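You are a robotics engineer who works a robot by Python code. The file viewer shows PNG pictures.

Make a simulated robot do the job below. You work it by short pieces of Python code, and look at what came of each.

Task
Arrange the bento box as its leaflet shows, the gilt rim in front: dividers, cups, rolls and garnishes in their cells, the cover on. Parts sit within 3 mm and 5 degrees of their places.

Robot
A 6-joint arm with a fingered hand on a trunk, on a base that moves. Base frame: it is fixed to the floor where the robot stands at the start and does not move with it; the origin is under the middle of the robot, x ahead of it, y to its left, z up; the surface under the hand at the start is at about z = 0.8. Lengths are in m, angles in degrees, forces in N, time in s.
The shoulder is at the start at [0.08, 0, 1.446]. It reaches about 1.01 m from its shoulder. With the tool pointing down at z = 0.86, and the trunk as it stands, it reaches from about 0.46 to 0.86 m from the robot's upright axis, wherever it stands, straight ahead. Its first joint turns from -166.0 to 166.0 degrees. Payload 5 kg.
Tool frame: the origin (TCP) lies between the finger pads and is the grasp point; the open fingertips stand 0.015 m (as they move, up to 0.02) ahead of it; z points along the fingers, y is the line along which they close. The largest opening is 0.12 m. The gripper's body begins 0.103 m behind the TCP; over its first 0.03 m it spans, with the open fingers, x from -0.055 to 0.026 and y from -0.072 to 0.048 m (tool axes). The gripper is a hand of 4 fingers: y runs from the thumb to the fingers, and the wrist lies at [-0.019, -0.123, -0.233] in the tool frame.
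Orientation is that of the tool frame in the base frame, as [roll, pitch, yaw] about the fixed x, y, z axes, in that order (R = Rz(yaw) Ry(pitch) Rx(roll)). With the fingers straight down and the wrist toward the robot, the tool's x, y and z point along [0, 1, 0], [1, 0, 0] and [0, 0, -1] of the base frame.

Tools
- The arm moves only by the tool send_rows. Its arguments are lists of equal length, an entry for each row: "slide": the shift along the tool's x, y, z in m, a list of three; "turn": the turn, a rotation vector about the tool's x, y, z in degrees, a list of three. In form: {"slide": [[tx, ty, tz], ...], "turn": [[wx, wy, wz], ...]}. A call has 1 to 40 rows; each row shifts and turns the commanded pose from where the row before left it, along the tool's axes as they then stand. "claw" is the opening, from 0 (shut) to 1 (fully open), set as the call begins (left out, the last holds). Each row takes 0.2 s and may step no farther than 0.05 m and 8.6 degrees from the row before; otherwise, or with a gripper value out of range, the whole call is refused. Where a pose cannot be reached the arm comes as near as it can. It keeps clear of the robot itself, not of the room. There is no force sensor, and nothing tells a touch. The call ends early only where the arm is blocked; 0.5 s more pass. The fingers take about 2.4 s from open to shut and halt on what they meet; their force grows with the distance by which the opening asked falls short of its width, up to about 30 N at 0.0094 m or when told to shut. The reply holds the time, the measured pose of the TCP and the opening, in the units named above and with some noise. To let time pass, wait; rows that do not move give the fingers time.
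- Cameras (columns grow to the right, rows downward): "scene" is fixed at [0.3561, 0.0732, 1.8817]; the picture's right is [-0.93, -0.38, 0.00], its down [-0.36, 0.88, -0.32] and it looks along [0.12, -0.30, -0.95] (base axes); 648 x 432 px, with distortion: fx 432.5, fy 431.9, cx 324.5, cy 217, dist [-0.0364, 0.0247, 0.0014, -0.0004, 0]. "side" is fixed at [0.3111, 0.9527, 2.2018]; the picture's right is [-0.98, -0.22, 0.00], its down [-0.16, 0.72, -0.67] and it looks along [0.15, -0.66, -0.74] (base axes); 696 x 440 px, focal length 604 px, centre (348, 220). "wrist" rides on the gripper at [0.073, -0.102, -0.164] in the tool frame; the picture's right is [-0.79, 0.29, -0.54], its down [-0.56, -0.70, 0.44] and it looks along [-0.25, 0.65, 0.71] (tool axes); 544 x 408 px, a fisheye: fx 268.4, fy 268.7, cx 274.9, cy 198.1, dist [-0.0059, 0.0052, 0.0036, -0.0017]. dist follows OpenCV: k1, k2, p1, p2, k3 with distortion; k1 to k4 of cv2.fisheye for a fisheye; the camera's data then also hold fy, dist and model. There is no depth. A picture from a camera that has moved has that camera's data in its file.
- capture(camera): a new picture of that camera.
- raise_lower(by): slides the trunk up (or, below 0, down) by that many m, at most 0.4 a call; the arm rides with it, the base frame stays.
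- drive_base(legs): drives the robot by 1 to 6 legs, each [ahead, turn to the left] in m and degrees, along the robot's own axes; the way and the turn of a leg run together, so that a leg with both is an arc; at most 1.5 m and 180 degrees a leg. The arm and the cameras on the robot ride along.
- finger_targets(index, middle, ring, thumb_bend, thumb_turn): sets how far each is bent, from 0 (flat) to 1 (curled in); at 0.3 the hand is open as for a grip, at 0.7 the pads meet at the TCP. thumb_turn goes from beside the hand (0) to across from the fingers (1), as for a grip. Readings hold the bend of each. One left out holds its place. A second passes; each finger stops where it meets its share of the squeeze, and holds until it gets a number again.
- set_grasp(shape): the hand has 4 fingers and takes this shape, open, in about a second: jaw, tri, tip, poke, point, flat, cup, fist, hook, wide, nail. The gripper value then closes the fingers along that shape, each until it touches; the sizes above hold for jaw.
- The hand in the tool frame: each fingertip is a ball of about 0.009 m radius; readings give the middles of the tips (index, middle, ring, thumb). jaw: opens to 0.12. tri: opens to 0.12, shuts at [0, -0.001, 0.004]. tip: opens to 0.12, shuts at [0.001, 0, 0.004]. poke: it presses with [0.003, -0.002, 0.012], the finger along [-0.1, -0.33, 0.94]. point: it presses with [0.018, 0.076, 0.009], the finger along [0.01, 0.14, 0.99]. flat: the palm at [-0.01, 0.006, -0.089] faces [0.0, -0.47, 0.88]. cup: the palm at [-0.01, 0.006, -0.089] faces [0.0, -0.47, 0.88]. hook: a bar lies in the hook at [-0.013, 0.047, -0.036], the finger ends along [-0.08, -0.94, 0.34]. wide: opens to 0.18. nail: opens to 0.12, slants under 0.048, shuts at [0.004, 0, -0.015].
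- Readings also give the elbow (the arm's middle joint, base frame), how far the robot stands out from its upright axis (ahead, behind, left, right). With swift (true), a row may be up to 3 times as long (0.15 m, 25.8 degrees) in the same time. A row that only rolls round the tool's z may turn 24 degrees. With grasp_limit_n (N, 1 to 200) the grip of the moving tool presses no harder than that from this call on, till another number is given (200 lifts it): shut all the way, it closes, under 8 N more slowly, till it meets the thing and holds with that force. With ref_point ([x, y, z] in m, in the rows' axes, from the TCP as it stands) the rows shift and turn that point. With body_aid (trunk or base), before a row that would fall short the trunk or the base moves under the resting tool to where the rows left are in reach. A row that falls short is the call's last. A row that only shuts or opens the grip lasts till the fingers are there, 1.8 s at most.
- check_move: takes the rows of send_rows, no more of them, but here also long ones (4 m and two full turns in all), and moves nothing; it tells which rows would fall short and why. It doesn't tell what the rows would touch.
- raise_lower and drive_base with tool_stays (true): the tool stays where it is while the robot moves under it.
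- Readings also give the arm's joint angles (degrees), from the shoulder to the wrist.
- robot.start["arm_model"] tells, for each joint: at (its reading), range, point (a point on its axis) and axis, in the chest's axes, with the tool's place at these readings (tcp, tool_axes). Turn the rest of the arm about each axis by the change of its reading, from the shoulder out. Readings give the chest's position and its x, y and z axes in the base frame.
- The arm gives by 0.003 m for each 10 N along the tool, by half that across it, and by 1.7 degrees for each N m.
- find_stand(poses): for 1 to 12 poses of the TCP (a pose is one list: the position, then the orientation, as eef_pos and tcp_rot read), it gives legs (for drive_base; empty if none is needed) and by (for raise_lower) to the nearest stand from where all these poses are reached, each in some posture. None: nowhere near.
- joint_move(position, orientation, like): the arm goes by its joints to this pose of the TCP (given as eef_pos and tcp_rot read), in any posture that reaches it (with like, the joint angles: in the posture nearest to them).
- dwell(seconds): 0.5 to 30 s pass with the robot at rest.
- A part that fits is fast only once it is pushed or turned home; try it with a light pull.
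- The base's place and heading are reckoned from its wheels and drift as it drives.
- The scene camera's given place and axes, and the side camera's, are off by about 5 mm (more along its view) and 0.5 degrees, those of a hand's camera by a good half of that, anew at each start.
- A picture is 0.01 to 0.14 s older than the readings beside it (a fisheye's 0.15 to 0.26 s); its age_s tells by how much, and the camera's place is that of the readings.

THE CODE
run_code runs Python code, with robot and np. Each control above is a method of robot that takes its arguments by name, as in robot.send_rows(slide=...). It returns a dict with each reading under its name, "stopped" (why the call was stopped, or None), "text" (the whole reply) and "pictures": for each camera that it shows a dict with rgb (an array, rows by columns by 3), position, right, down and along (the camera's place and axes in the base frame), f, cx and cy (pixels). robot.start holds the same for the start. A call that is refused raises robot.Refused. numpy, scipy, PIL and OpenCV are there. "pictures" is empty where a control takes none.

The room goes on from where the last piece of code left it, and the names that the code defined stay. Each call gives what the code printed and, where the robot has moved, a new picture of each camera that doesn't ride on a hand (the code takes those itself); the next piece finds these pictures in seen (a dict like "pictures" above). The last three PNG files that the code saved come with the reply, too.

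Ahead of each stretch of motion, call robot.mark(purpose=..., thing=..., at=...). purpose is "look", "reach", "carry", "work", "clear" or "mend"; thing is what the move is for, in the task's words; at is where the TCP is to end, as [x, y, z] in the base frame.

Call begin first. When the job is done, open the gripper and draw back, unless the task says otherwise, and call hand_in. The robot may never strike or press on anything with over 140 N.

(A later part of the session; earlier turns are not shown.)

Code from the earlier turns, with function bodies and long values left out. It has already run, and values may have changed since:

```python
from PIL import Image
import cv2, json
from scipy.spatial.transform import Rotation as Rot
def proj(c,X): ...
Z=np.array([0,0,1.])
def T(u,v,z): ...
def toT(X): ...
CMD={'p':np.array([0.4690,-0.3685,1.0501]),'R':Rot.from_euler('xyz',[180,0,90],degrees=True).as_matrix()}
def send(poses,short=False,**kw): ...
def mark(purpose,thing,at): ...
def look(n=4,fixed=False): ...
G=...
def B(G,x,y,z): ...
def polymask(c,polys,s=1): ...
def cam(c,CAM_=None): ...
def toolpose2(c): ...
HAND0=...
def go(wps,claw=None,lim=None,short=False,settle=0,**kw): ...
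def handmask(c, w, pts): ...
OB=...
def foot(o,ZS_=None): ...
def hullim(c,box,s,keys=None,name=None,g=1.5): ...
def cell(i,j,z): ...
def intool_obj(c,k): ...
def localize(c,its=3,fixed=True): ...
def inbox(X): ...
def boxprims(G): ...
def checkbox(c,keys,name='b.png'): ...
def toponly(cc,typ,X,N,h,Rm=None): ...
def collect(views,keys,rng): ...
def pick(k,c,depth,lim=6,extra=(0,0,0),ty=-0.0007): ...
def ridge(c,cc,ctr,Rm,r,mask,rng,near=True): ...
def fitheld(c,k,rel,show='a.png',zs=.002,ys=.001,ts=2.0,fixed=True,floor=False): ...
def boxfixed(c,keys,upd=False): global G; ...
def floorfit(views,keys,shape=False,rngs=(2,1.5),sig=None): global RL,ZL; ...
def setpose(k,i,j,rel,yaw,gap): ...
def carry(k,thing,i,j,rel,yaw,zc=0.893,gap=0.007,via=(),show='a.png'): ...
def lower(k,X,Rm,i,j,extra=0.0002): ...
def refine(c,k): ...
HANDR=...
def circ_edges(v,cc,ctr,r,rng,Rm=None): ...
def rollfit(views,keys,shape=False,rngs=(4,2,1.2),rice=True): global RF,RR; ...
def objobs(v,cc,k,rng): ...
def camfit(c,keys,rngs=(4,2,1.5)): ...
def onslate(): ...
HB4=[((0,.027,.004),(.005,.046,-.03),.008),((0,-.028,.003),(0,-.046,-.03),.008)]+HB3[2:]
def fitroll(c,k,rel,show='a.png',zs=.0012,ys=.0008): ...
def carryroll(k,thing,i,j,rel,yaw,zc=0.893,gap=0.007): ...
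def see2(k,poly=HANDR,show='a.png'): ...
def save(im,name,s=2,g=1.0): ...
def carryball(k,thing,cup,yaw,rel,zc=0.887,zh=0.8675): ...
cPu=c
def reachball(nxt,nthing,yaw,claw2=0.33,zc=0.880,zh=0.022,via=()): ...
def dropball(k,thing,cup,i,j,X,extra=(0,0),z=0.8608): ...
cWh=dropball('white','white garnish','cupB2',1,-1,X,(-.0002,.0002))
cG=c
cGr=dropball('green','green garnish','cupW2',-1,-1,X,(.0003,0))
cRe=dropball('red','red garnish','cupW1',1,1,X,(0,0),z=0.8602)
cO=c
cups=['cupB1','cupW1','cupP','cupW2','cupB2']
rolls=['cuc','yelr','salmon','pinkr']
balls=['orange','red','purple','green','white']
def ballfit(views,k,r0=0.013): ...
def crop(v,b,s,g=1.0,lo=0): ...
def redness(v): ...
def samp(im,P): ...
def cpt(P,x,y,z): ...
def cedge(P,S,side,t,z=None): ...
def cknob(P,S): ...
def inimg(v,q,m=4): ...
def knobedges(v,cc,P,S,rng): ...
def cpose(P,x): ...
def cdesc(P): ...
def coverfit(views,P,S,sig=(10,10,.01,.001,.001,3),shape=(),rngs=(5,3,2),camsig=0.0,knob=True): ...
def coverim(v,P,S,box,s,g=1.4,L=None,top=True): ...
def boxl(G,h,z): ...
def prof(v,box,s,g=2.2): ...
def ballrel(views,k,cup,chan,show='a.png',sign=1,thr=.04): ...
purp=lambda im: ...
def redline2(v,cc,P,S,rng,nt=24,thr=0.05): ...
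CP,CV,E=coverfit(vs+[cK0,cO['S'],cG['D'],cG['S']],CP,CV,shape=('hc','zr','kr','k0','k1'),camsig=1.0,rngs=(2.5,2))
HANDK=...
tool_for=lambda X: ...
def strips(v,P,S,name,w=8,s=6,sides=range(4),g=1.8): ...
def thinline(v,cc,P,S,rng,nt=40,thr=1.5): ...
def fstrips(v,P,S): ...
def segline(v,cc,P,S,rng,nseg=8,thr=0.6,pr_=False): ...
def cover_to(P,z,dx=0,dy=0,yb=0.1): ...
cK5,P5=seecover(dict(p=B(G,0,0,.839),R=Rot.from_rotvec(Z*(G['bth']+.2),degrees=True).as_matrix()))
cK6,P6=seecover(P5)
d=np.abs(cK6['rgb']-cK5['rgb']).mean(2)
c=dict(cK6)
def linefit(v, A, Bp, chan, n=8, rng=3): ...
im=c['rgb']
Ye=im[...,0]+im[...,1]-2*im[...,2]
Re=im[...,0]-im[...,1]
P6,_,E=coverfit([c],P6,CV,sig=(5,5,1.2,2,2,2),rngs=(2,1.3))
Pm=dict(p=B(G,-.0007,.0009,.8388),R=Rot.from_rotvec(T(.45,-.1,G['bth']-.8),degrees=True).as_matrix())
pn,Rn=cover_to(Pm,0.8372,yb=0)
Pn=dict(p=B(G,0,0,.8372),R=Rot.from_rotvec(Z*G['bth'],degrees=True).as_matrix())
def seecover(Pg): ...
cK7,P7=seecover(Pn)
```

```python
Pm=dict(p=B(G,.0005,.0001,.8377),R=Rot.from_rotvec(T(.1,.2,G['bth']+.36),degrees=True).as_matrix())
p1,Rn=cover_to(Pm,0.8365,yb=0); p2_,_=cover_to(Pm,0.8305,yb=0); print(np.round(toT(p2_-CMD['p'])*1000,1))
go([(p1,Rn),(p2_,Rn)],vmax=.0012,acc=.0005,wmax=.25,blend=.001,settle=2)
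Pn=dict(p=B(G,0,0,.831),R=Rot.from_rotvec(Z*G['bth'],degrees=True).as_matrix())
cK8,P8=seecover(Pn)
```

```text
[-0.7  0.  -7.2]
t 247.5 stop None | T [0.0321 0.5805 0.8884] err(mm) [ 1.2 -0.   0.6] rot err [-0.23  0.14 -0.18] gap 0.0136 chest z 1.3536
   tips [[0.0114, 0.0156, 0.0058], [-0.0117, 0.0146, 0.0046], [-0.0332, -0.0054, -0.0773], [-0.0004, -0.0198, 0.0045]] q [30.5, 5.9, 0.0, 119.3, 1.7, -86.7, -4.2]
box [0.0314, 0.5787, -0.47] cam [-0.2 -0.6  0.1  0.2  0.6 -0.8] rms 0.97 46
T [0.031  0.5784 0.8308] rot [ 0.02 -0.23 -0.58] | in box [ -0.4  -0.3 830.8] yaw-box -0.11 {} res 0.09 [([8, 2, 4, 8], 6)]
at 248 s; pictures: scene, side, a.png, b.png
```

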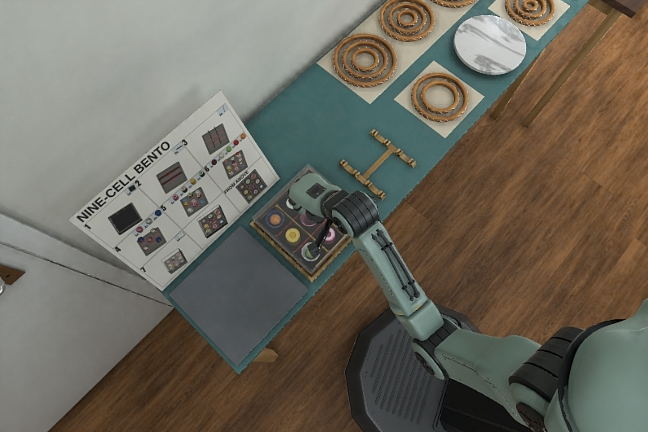

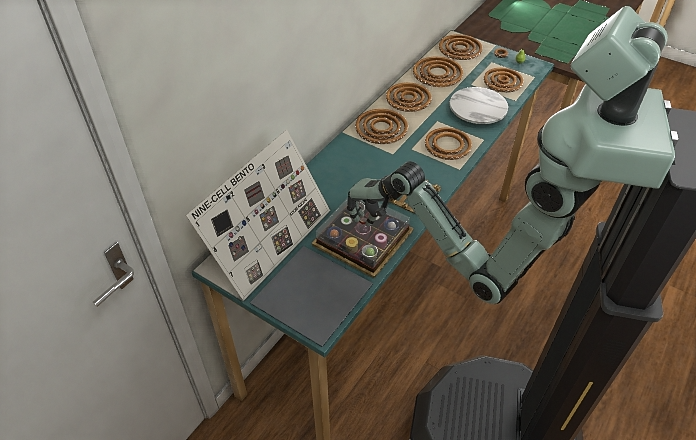

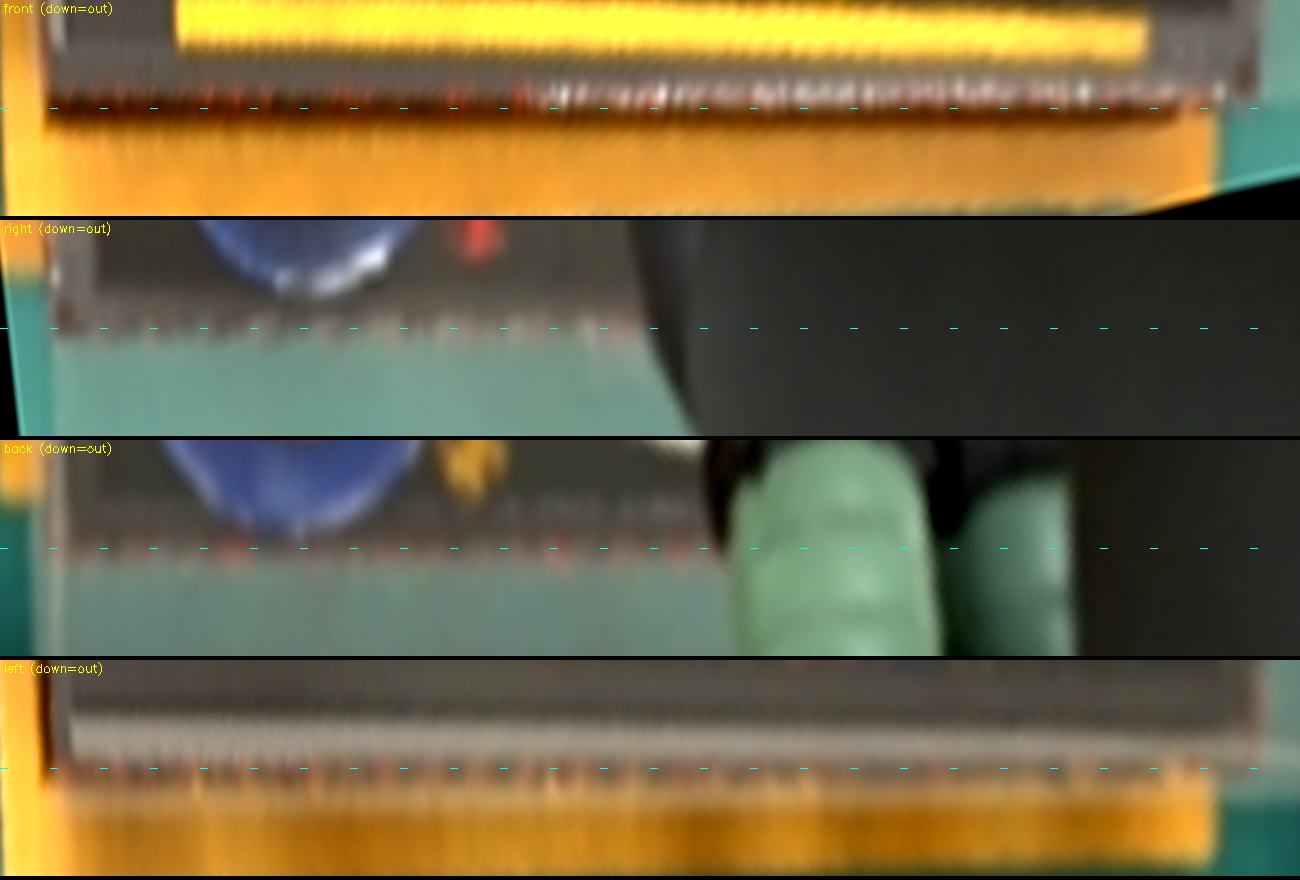

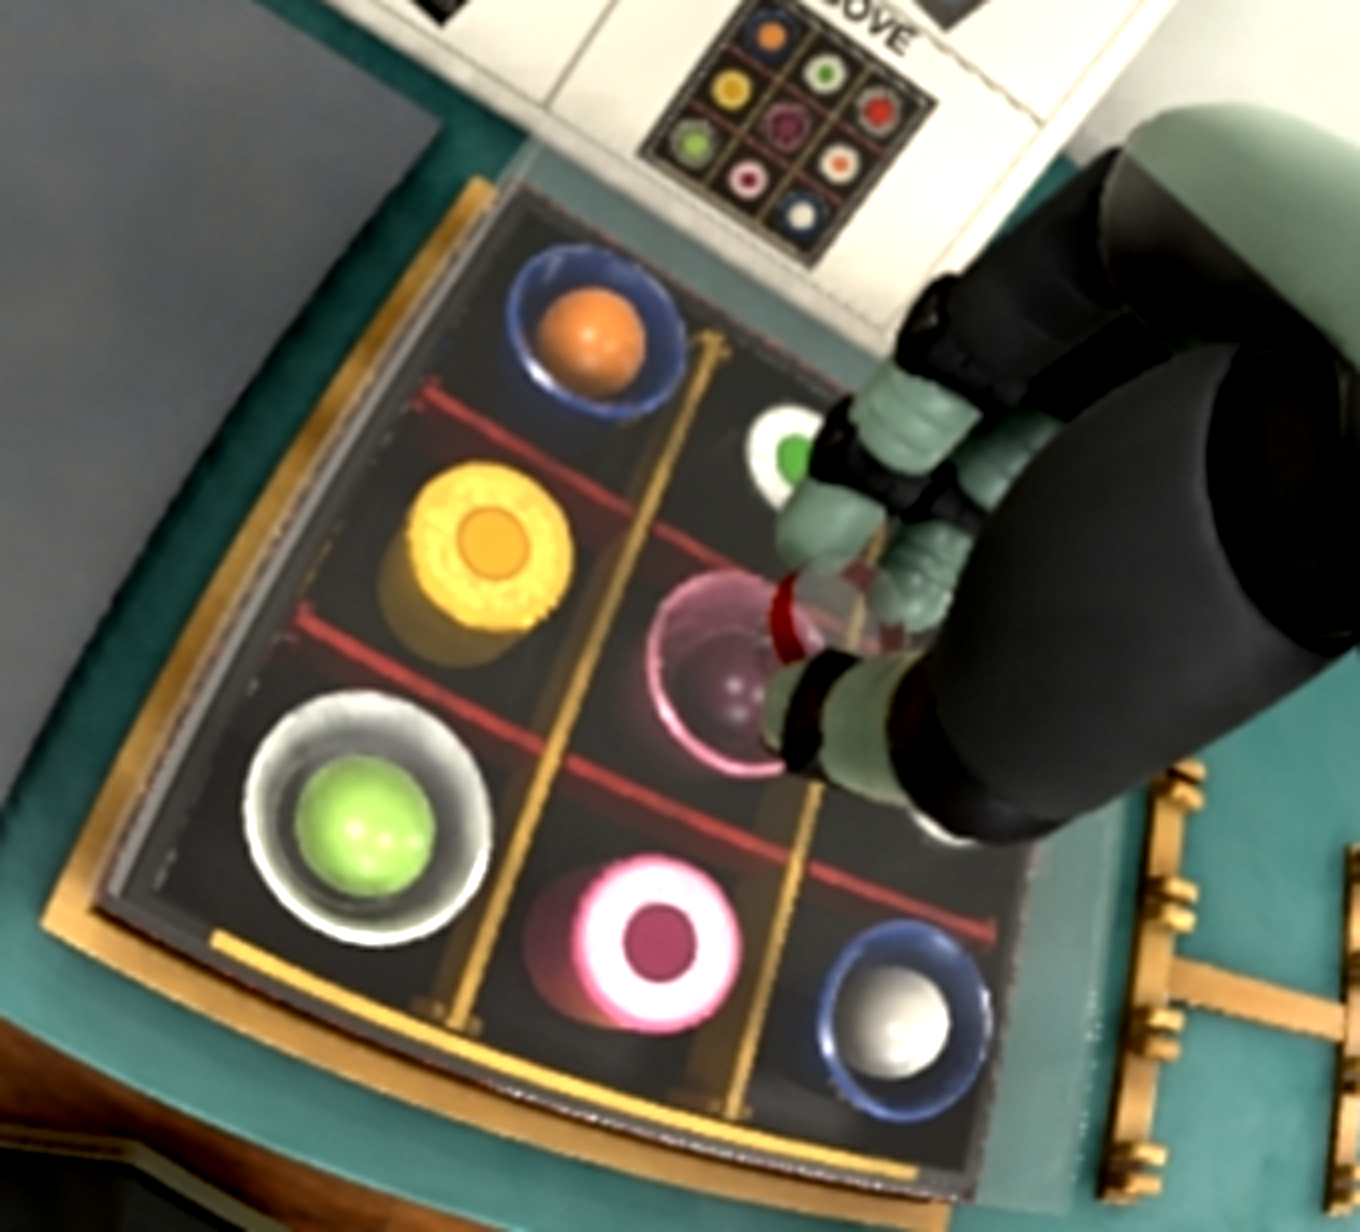

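```python
mark('work','cover',CMD['p']-Z*.004)
go([(CMD['p']-Z*.0062,CMD['R'])],vmax=.0015,acc=.0008,settle=2)
Pn=dict(p=B(G,0,0,.827),R=Rot.from_rotvec(Z*G['bth'],degrees=True).as_matrix())
c=look(8,True); c['mask']=polymask(c,[HANDK]); localize(c,fixed=False); cK9=c
p2,R2=toolpose2(c); print('tool z by camera',p2[2], 'before',toolpose2(cK8)[0][2])
ims=[]
for v in (cK8['D'],c['D']):
    q=np.round(proj(cam(v),B(G,0,0,.83))).astype(int); b=(q[0]-55,q[1]-30,q[0]+55,q[1]+45)
    ims.append(np.hstack([crop(v,b,6,2.2),coverim(v,Pn,CV,b,6,g=1.5,top=False)]))
Image.fromarray(np.vstack(ims)).save('a.png')
Image.fromarray(np.vstack([strips(v,Pn,CV,None,w=6,s=12,sides=(0,3),g=2.5) for v in (cK8['D'],c['D'])])).save('b.png')
Image.fromarray(crop(c,(60,100,400,408),4,2.2,30)).save('c.png')
```

```text
t 249.2 stop None | T [0.0323 0.5811 0.8868] err(mm) [1.4 0.6 5.2] rot err [ 0.07  0.12 -0.28] gap 0.0145 chest z 1.3548
   tips [[0.0108, 0.0137, 0.0051], [-0.0117, 0.0146, 0.0046], [-0.0332, -0.0054, -0.0773], [-0.0004, -0.0198, 0.0045]] q [30.6, 5.7, 0.0, 119.0, 1.8, -86.0, -4.3]
box [0.0314, 0.5787, -0.47] cam [-0.7 -0.7  0.9  0.2  1.3 -0.9] rms 0.9 46
tool z by camera 0.8864875918738205 before 0.8879651378982794
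at 249 s; pictures: scene, side, a.png, b.png, c.png
```

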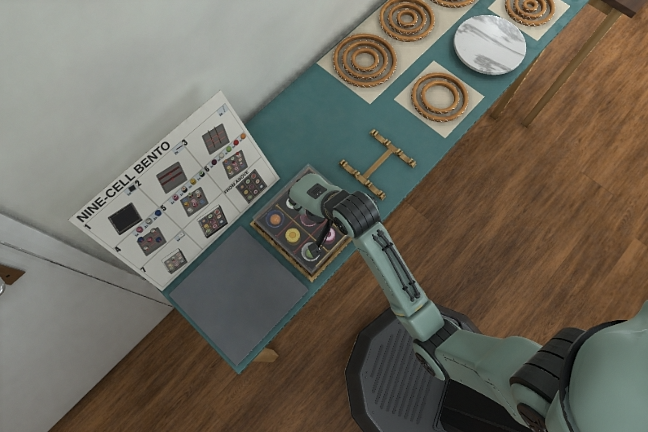

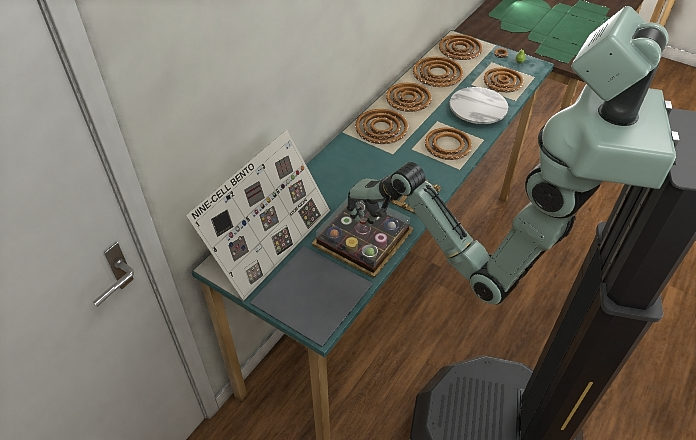

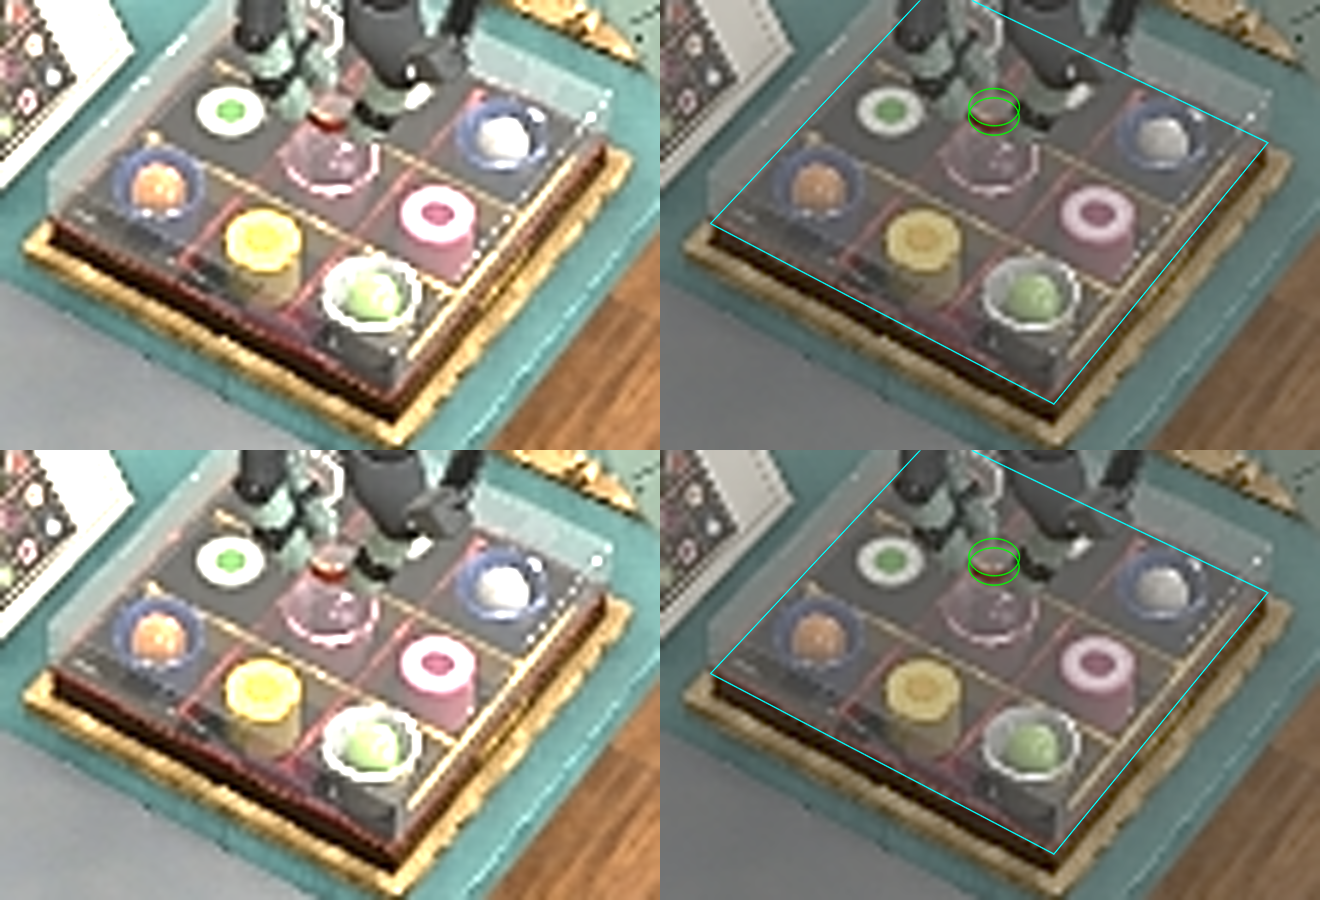

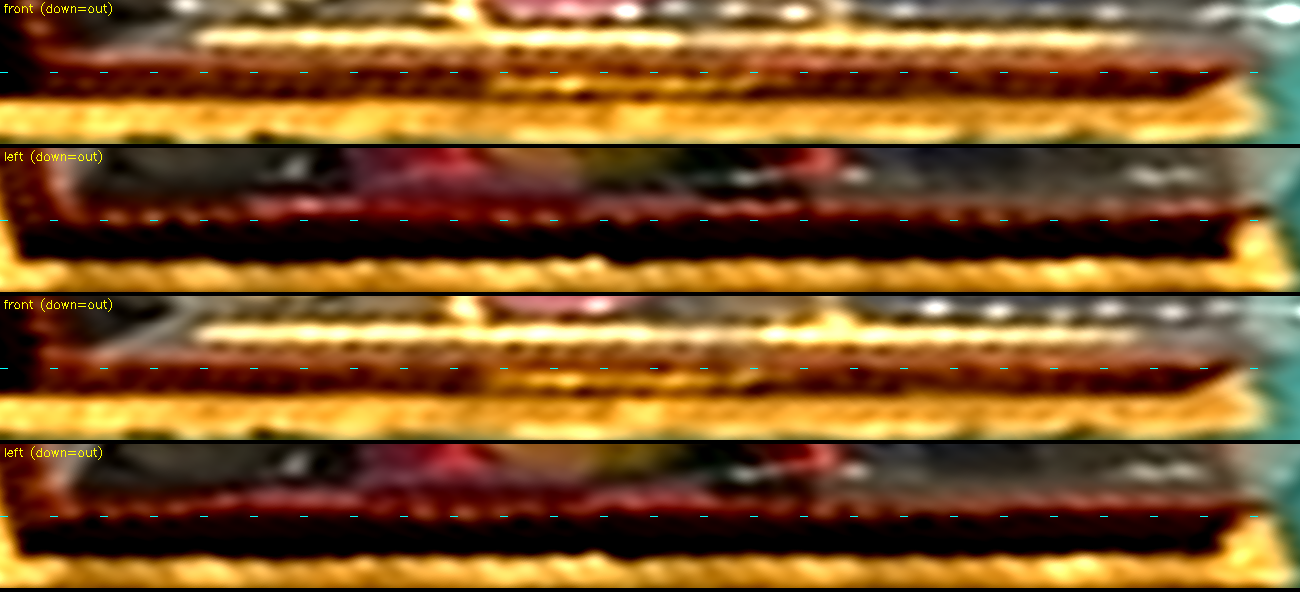

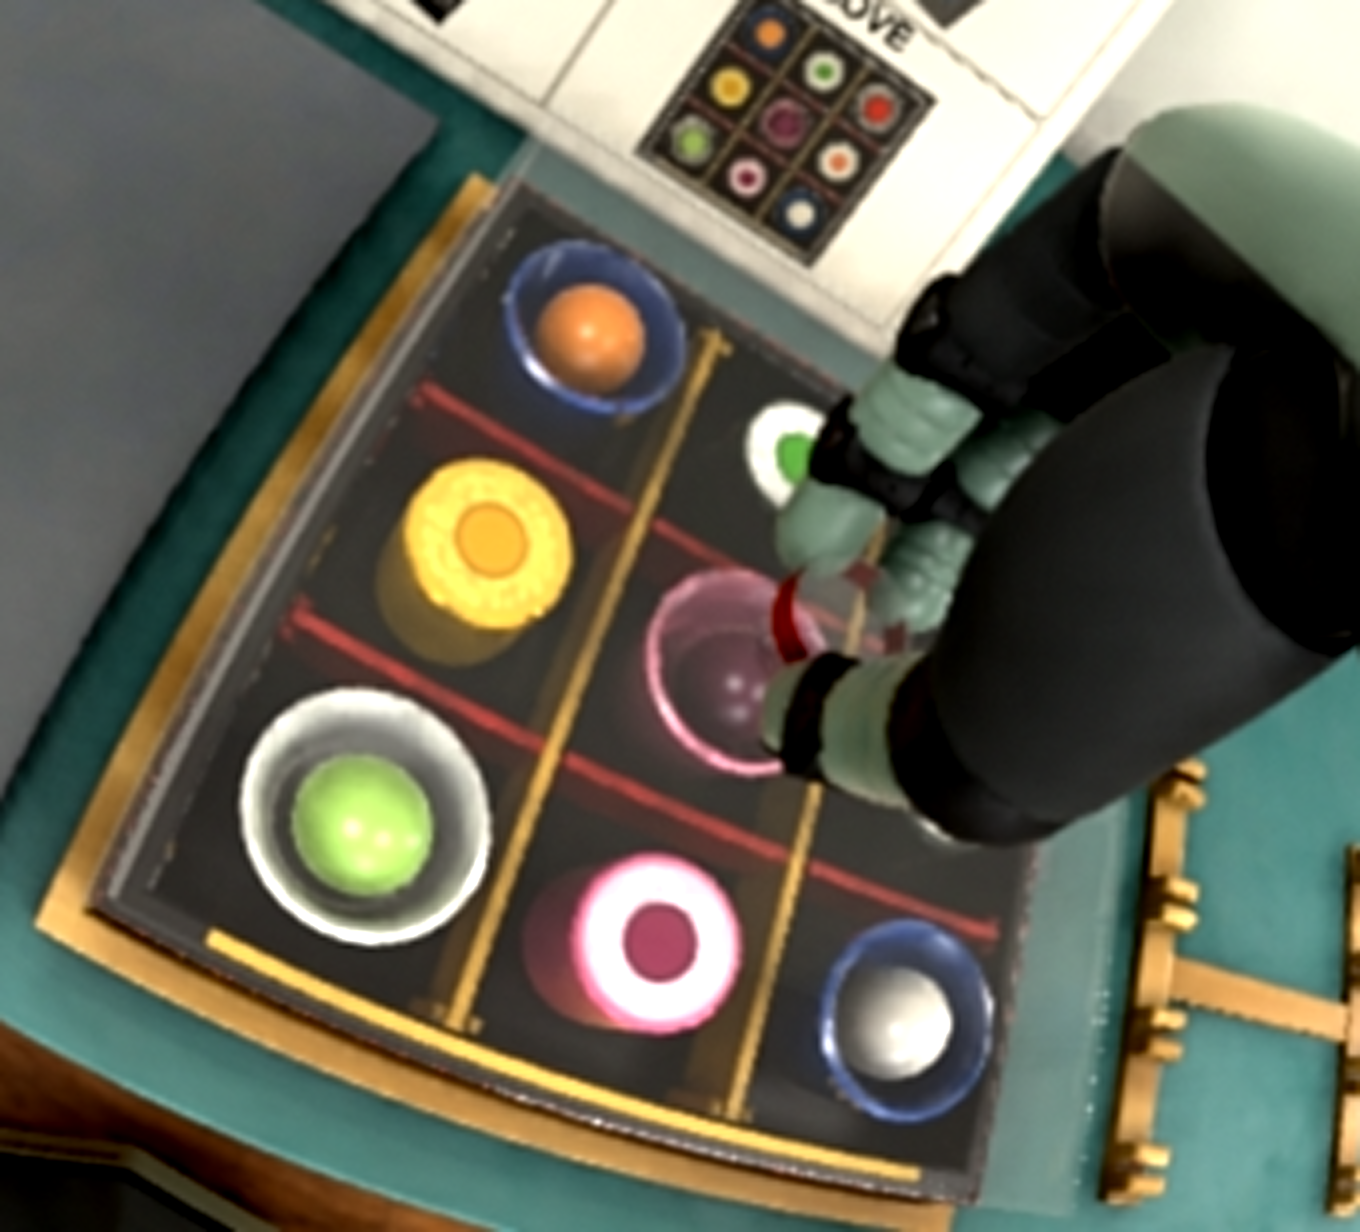

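```python
Pl=dict(p=B(G,0,0,.8285),R=Rot.from_rotvec(Z*G['bth'],degrees=True).as_matrix()); Sl=dict(CV,hc=.1015,zr=0.)
out=[]
for v,side in ((cWh,0),(cGr,0),(cPu,0),(cRe,0),(cRe,1),(cGr,3),(cO,3),(cG,3)):
    v2=dict(v)
    if v is cO or v is cG:
        v2['mask']=polymask(v,[HANDR]); localize(v2,fixed=False)
    im=strips(dict(v2,rgb=v2['rgb']*1.0+22),Pl,Sl,None,w=8,s=9,sides=(side,),g=3.2); cv2.putText(im,'cam '+str(np.round(inbox(cam(v2)['position']),3)),(900,14),0,.45,(255,0,255),1); out.append(im)
Image.fromarray(np.vstack(out)).save('a.png')
```

```text
box [0.0314, 0.5787, -0.47] cam [ 0.8  0.6 -0.8 -1.   0.8 -0.2] rms 0.69 3
box [0.0314, 0.5787, -0.47] cam [0. 0. 0. 0. 0. 0.] rms 0.0 0
at 249 s; pictures: a.png
```

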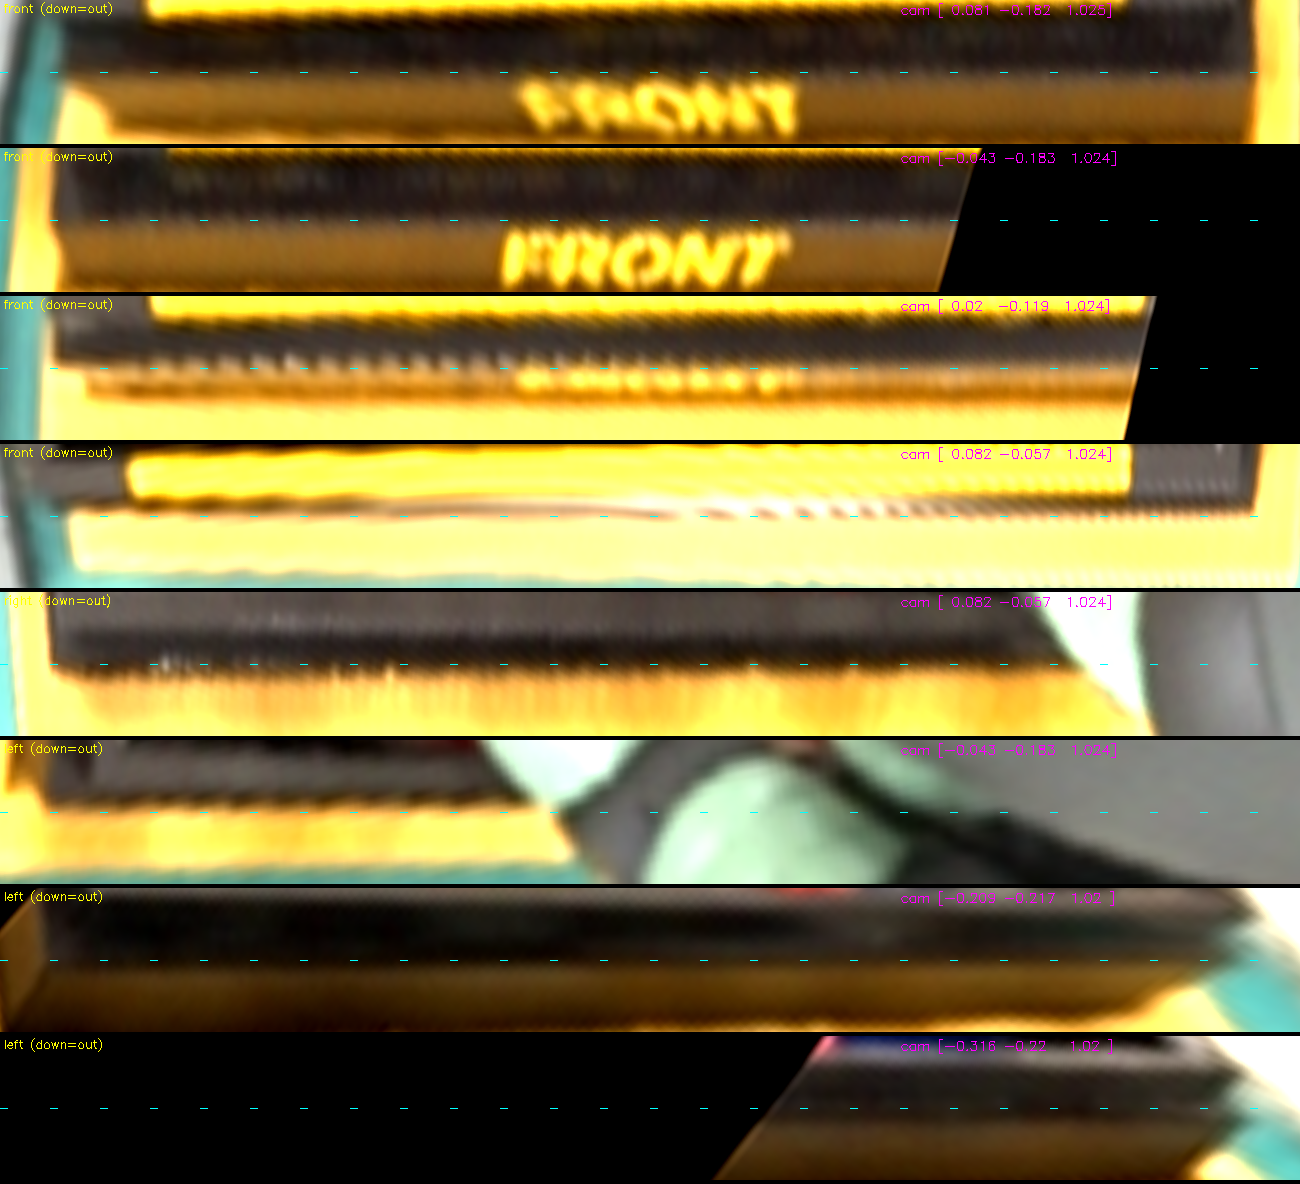

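```python
pe=CMD['p']+T(-.01,-.05,.10)
mark('clear','cover',pe)
go([(CMD['p']+Z*.0042,CMD['R'])],vmax=.003,acc=.002,short=True)
send([(CMD['p'],CMD['R'])],True,claw=0.30)
go([(CMD['p']+Z*.04,CMD['R']),(pe,CMD['R'])],claw=1.0,vmax=.025,acc=.007,blend=.025,settle=2)
c=look(8,True); c['mask']=polymask(c,[HAND0]); localize(c,fixed=False); cF=c
save(c['rgb'],'a.png',2.5,1.3)
ims=[]
for v in (c['S'],c['D']):
    q=np.round(proj(cam(v),B(G,0,0,.84))).astype(int); b=(q[0]-66,q[1]-66,q[0]+66,q[1]+66); ims.append(crop(v,b,5,1.5))
Image.fromarray(np.hstack(ims)).save('b.png')
Image.fromarray(strips(dict(c,rgb=c['rgb']+10),Pl,CV,None,w=9,s=12,g=2.4)).save('c.png')
```

```text
t 250.0 stop None | T [0.0326 0.5801 0.8874] err(mm) [ 1.7 -0.5  1.6] rot err [-0.23  0.14 -0.18] gap 0.0144 chest z 1.3557
t 251.7 stop None | T [0.0327 0.58   0.887 ] err(mm) [ 1.9 -0.6  1.2] rot err [-0.23  0.14 -0.18] gap 0.035 chest z 1.3558
t 253.8 stop None | T [0.0212 0.5309 0.9838] err(mm) [0.4 0.4 2.2] rot err [-0.13  0.13 -0.18] gap 0.1181 chest z 1.3558
   tips [[0.0118, 0.0697, 0.0037], [-0.0109, 0.0686, 0.0055], [-0.0332, -0.0085, -0.0647], [0.0002, -0.0696, 0.0021]] q [30.3, 8.9, 0.0, 135.4, 1.7, -105.8, -3.4]
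box [0.0314, 0.5787, -0.47] cam [ 0.6 -0.4 -1.3  0.2  1.5 -0.7] rms 0.68 48
at 254 s; pictures: scene, side, a.png, b.png, c.png
```

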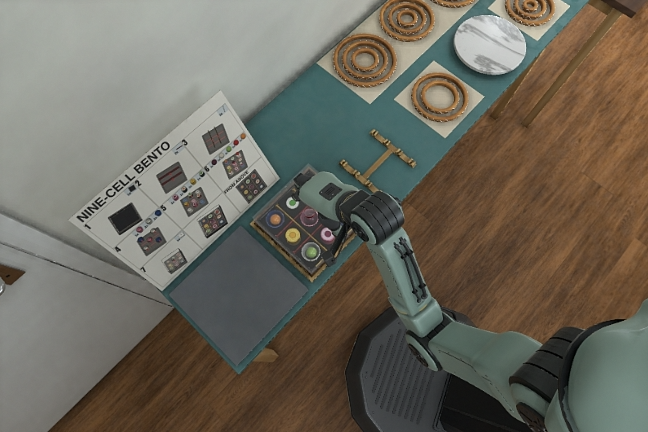

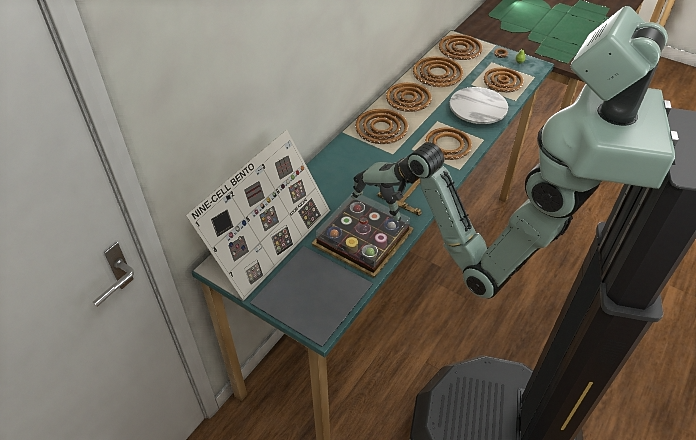

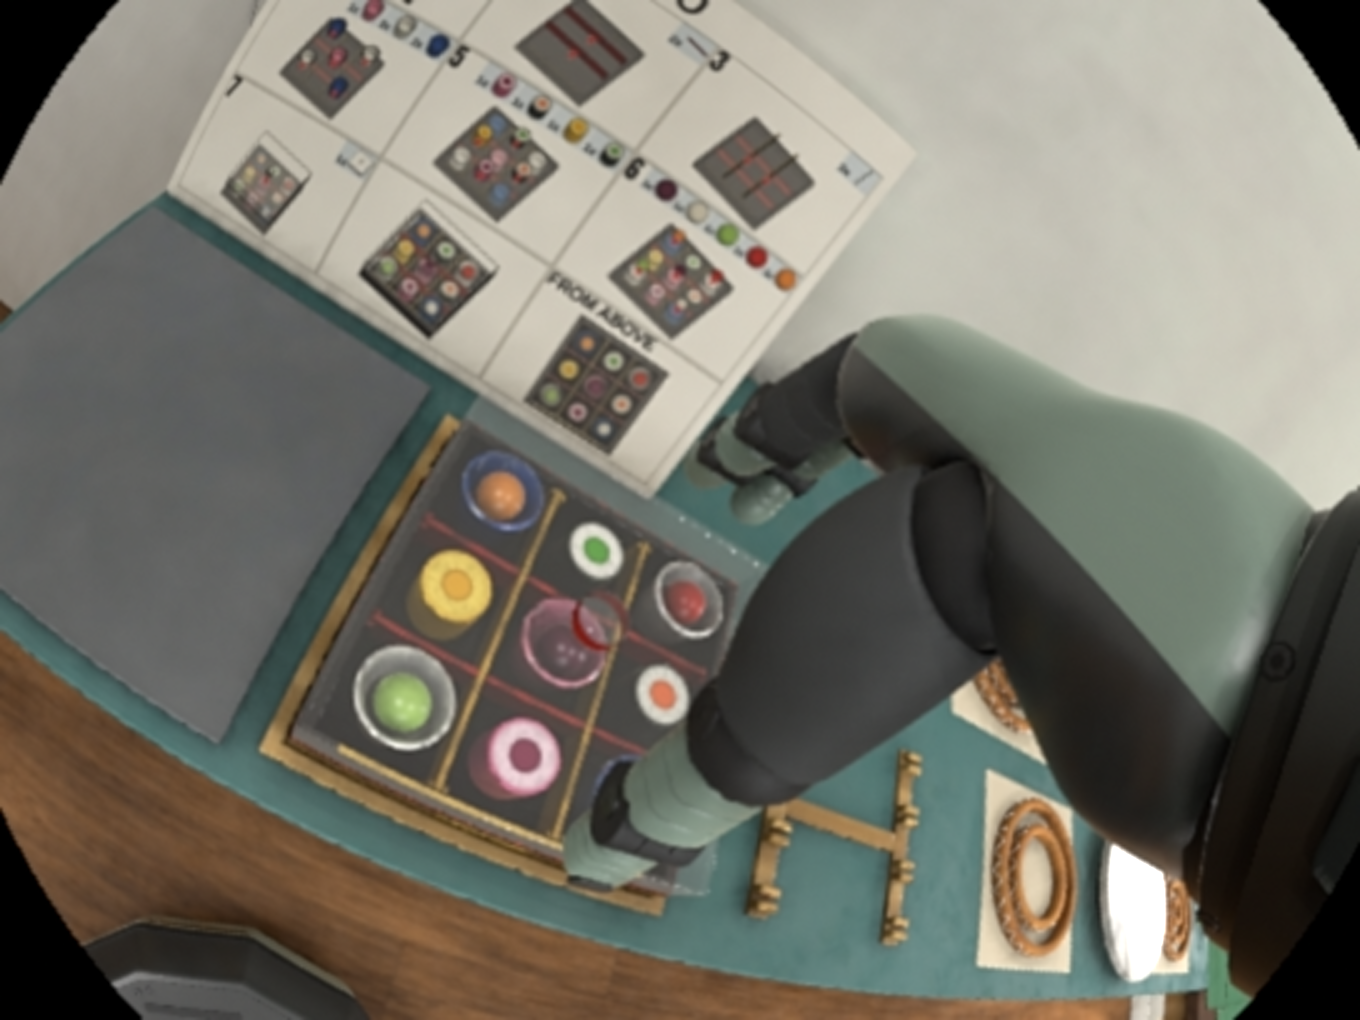

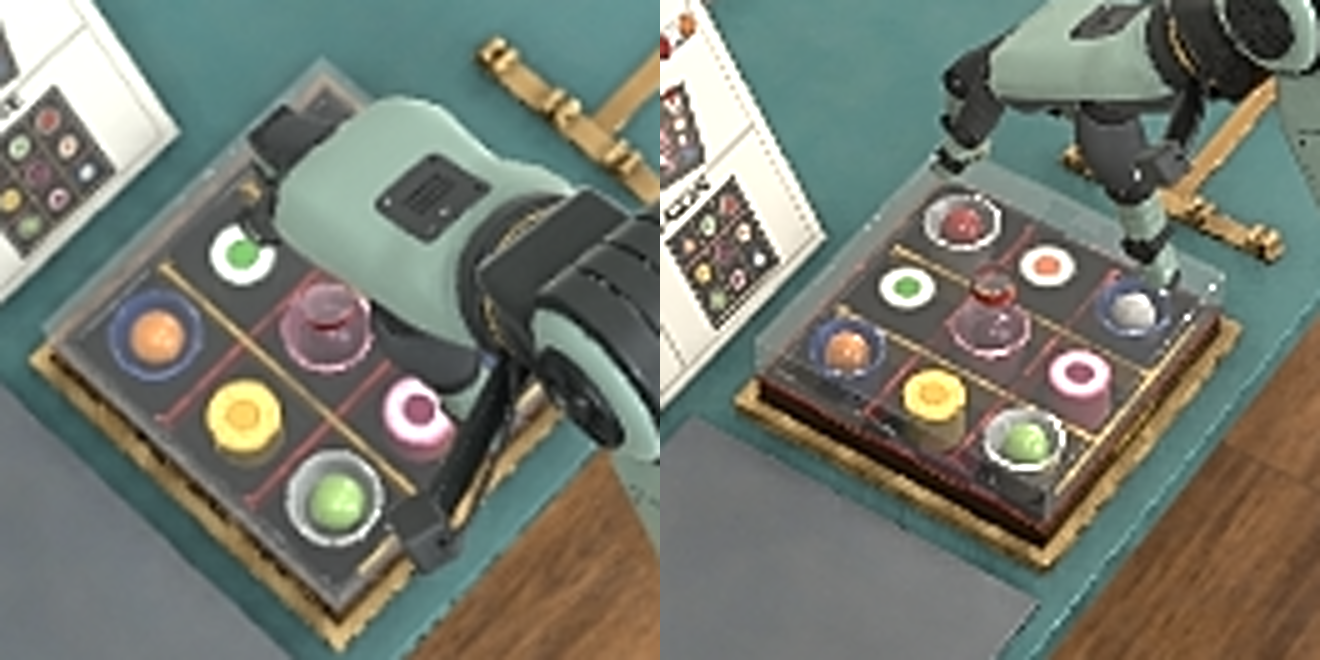

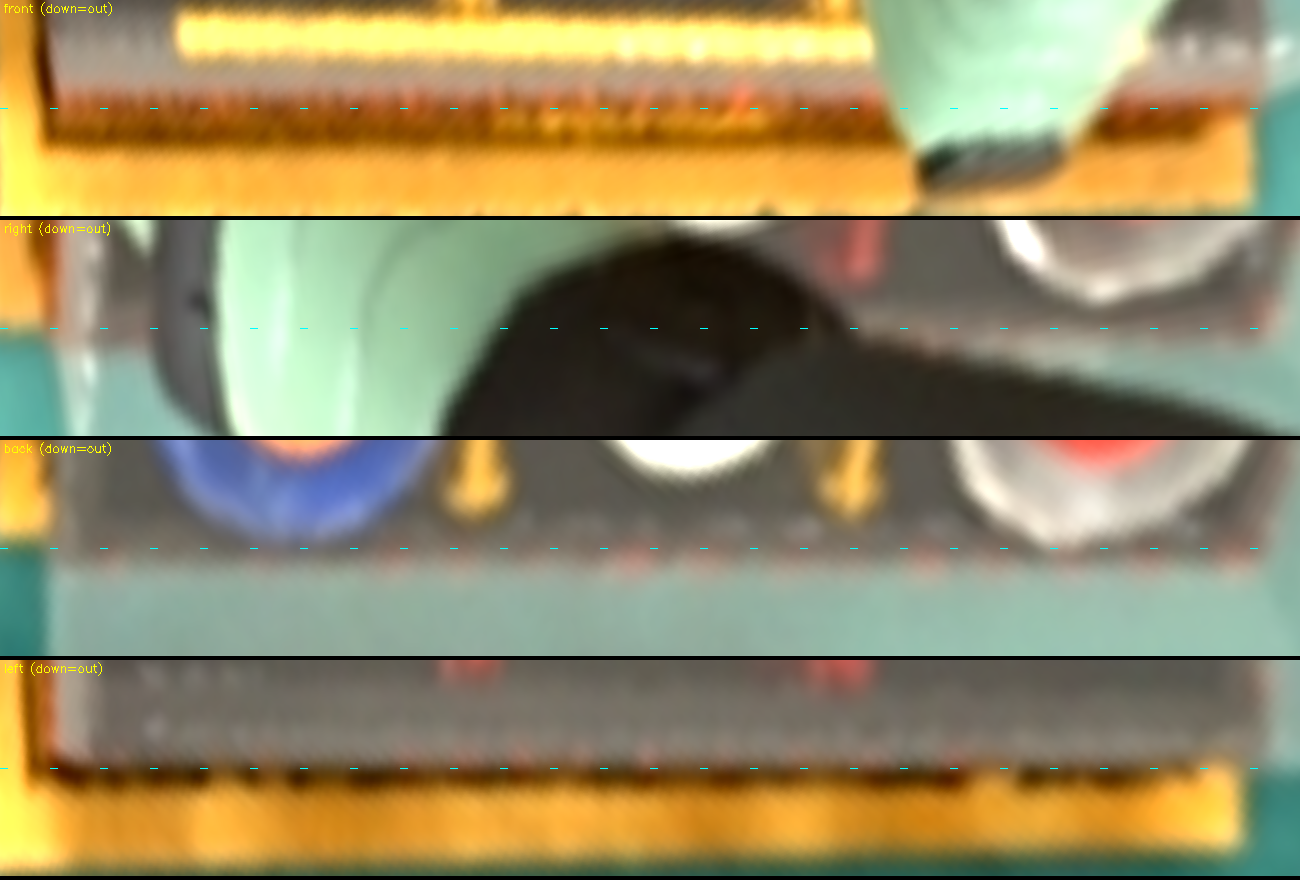

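```python
for v in (c['S'],c['D']): v['mask']=handmask(v,c,HB4)
floorfit([cF,cK9,cF['D']],cups); rollfit([cF,cK9,cF['D']],rolls,False,(2,1.5)); print({k:np.round(inbox(foot(OB[k]))[:2]*1000,1).tolist() for k in rolls})
for k,vs_ in [('white',[cK9,cK7,cF['D']]),('green',[cF,cK9,cF['D']]),('red',[cF,cF['D']]),('orange',[cF,cK9,cF['D']])]: ballfit(vs_,k)
ims=[]
for v,w,s_ in ((cF,24,9),(cF['D'],12,18),(cF['S'],12,18)):
    q=np.round(proj(cam(v),cpt(Pl,0,0,.045))).astype(int); ims.append(coverim(v,Pl,CV,(q[0]-w,q[1]-w,q[0]+w,q[1]+w),s_,g=1.6,top=False))
Image.fromarray(np.hstack(ims)).save('a.png')
hullim(cF,(100,160,310,370),6,cups+rolls+balls,'b.png')
```

```text
{'cupB1': [-62.3, 63.3], 'cupW1': [63.4, 63.7], 'cupP': [-0.0, 1.6], 'cupW2': [-62.3, -62.4], 'cupB2': [61.6, -61.1]} res 0.2 464
{'cuc': [0.0317, 0.6406], 'yelr': [-0.0305, 0.5806], 'salmon': [0.0942, 0.5788], 'pinkr': [0.0314, 0.5174]} res 0.23 344
{'cuc': [-0.2, 61.9], 'yelr': [-61.9, 1.3], 'salmon': [62.8, 0.6], 'pinkr': [0.5, -61.3]}
white [ 60.7 -61.8 839.8] r 13.4 [27, 28, 12] 0.13
green [-61.8 -63.2 838.8] r 13.4 [24, 36, 12] 0.13
red [ 62.3  63.  839.7] r 13.2 [12] 0.14
orange [-61.7  63.1 839.3] r 13.3 [20, 28, 12] 0.09
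at 254 s; pictures: a.png, b.png
```

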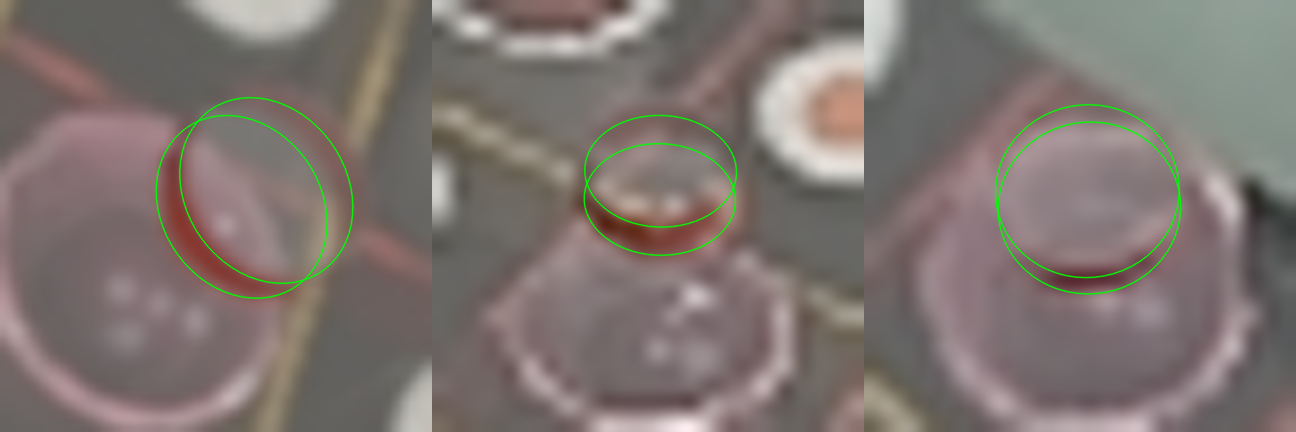

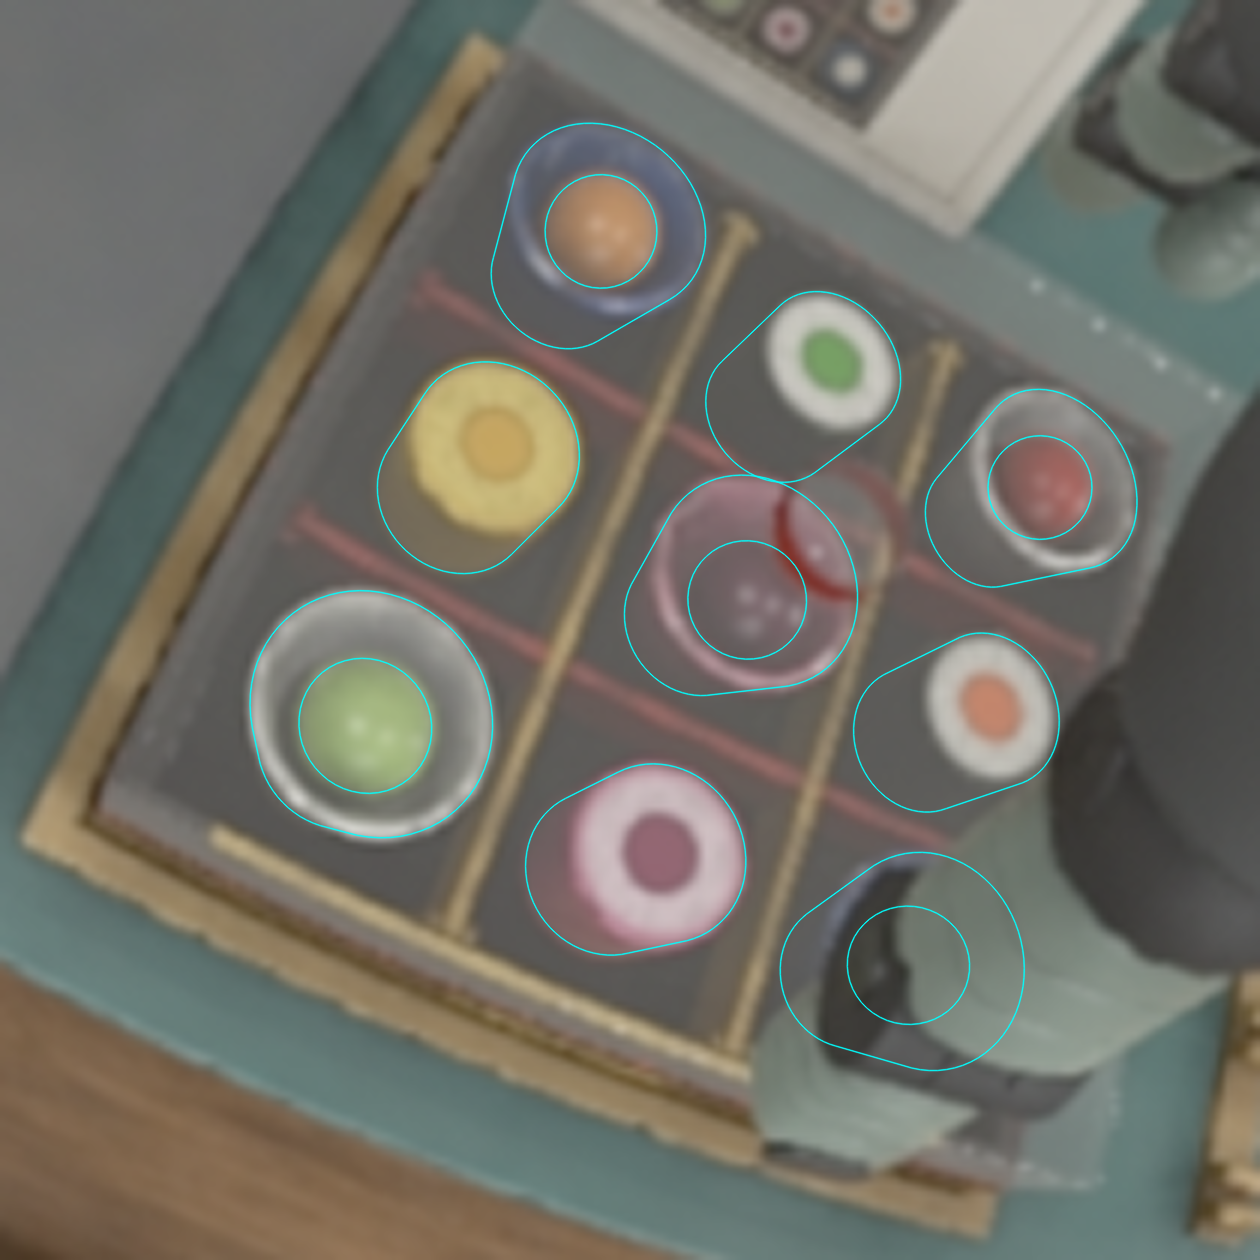

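Request:
hand_in()

```text
Handed in.
```

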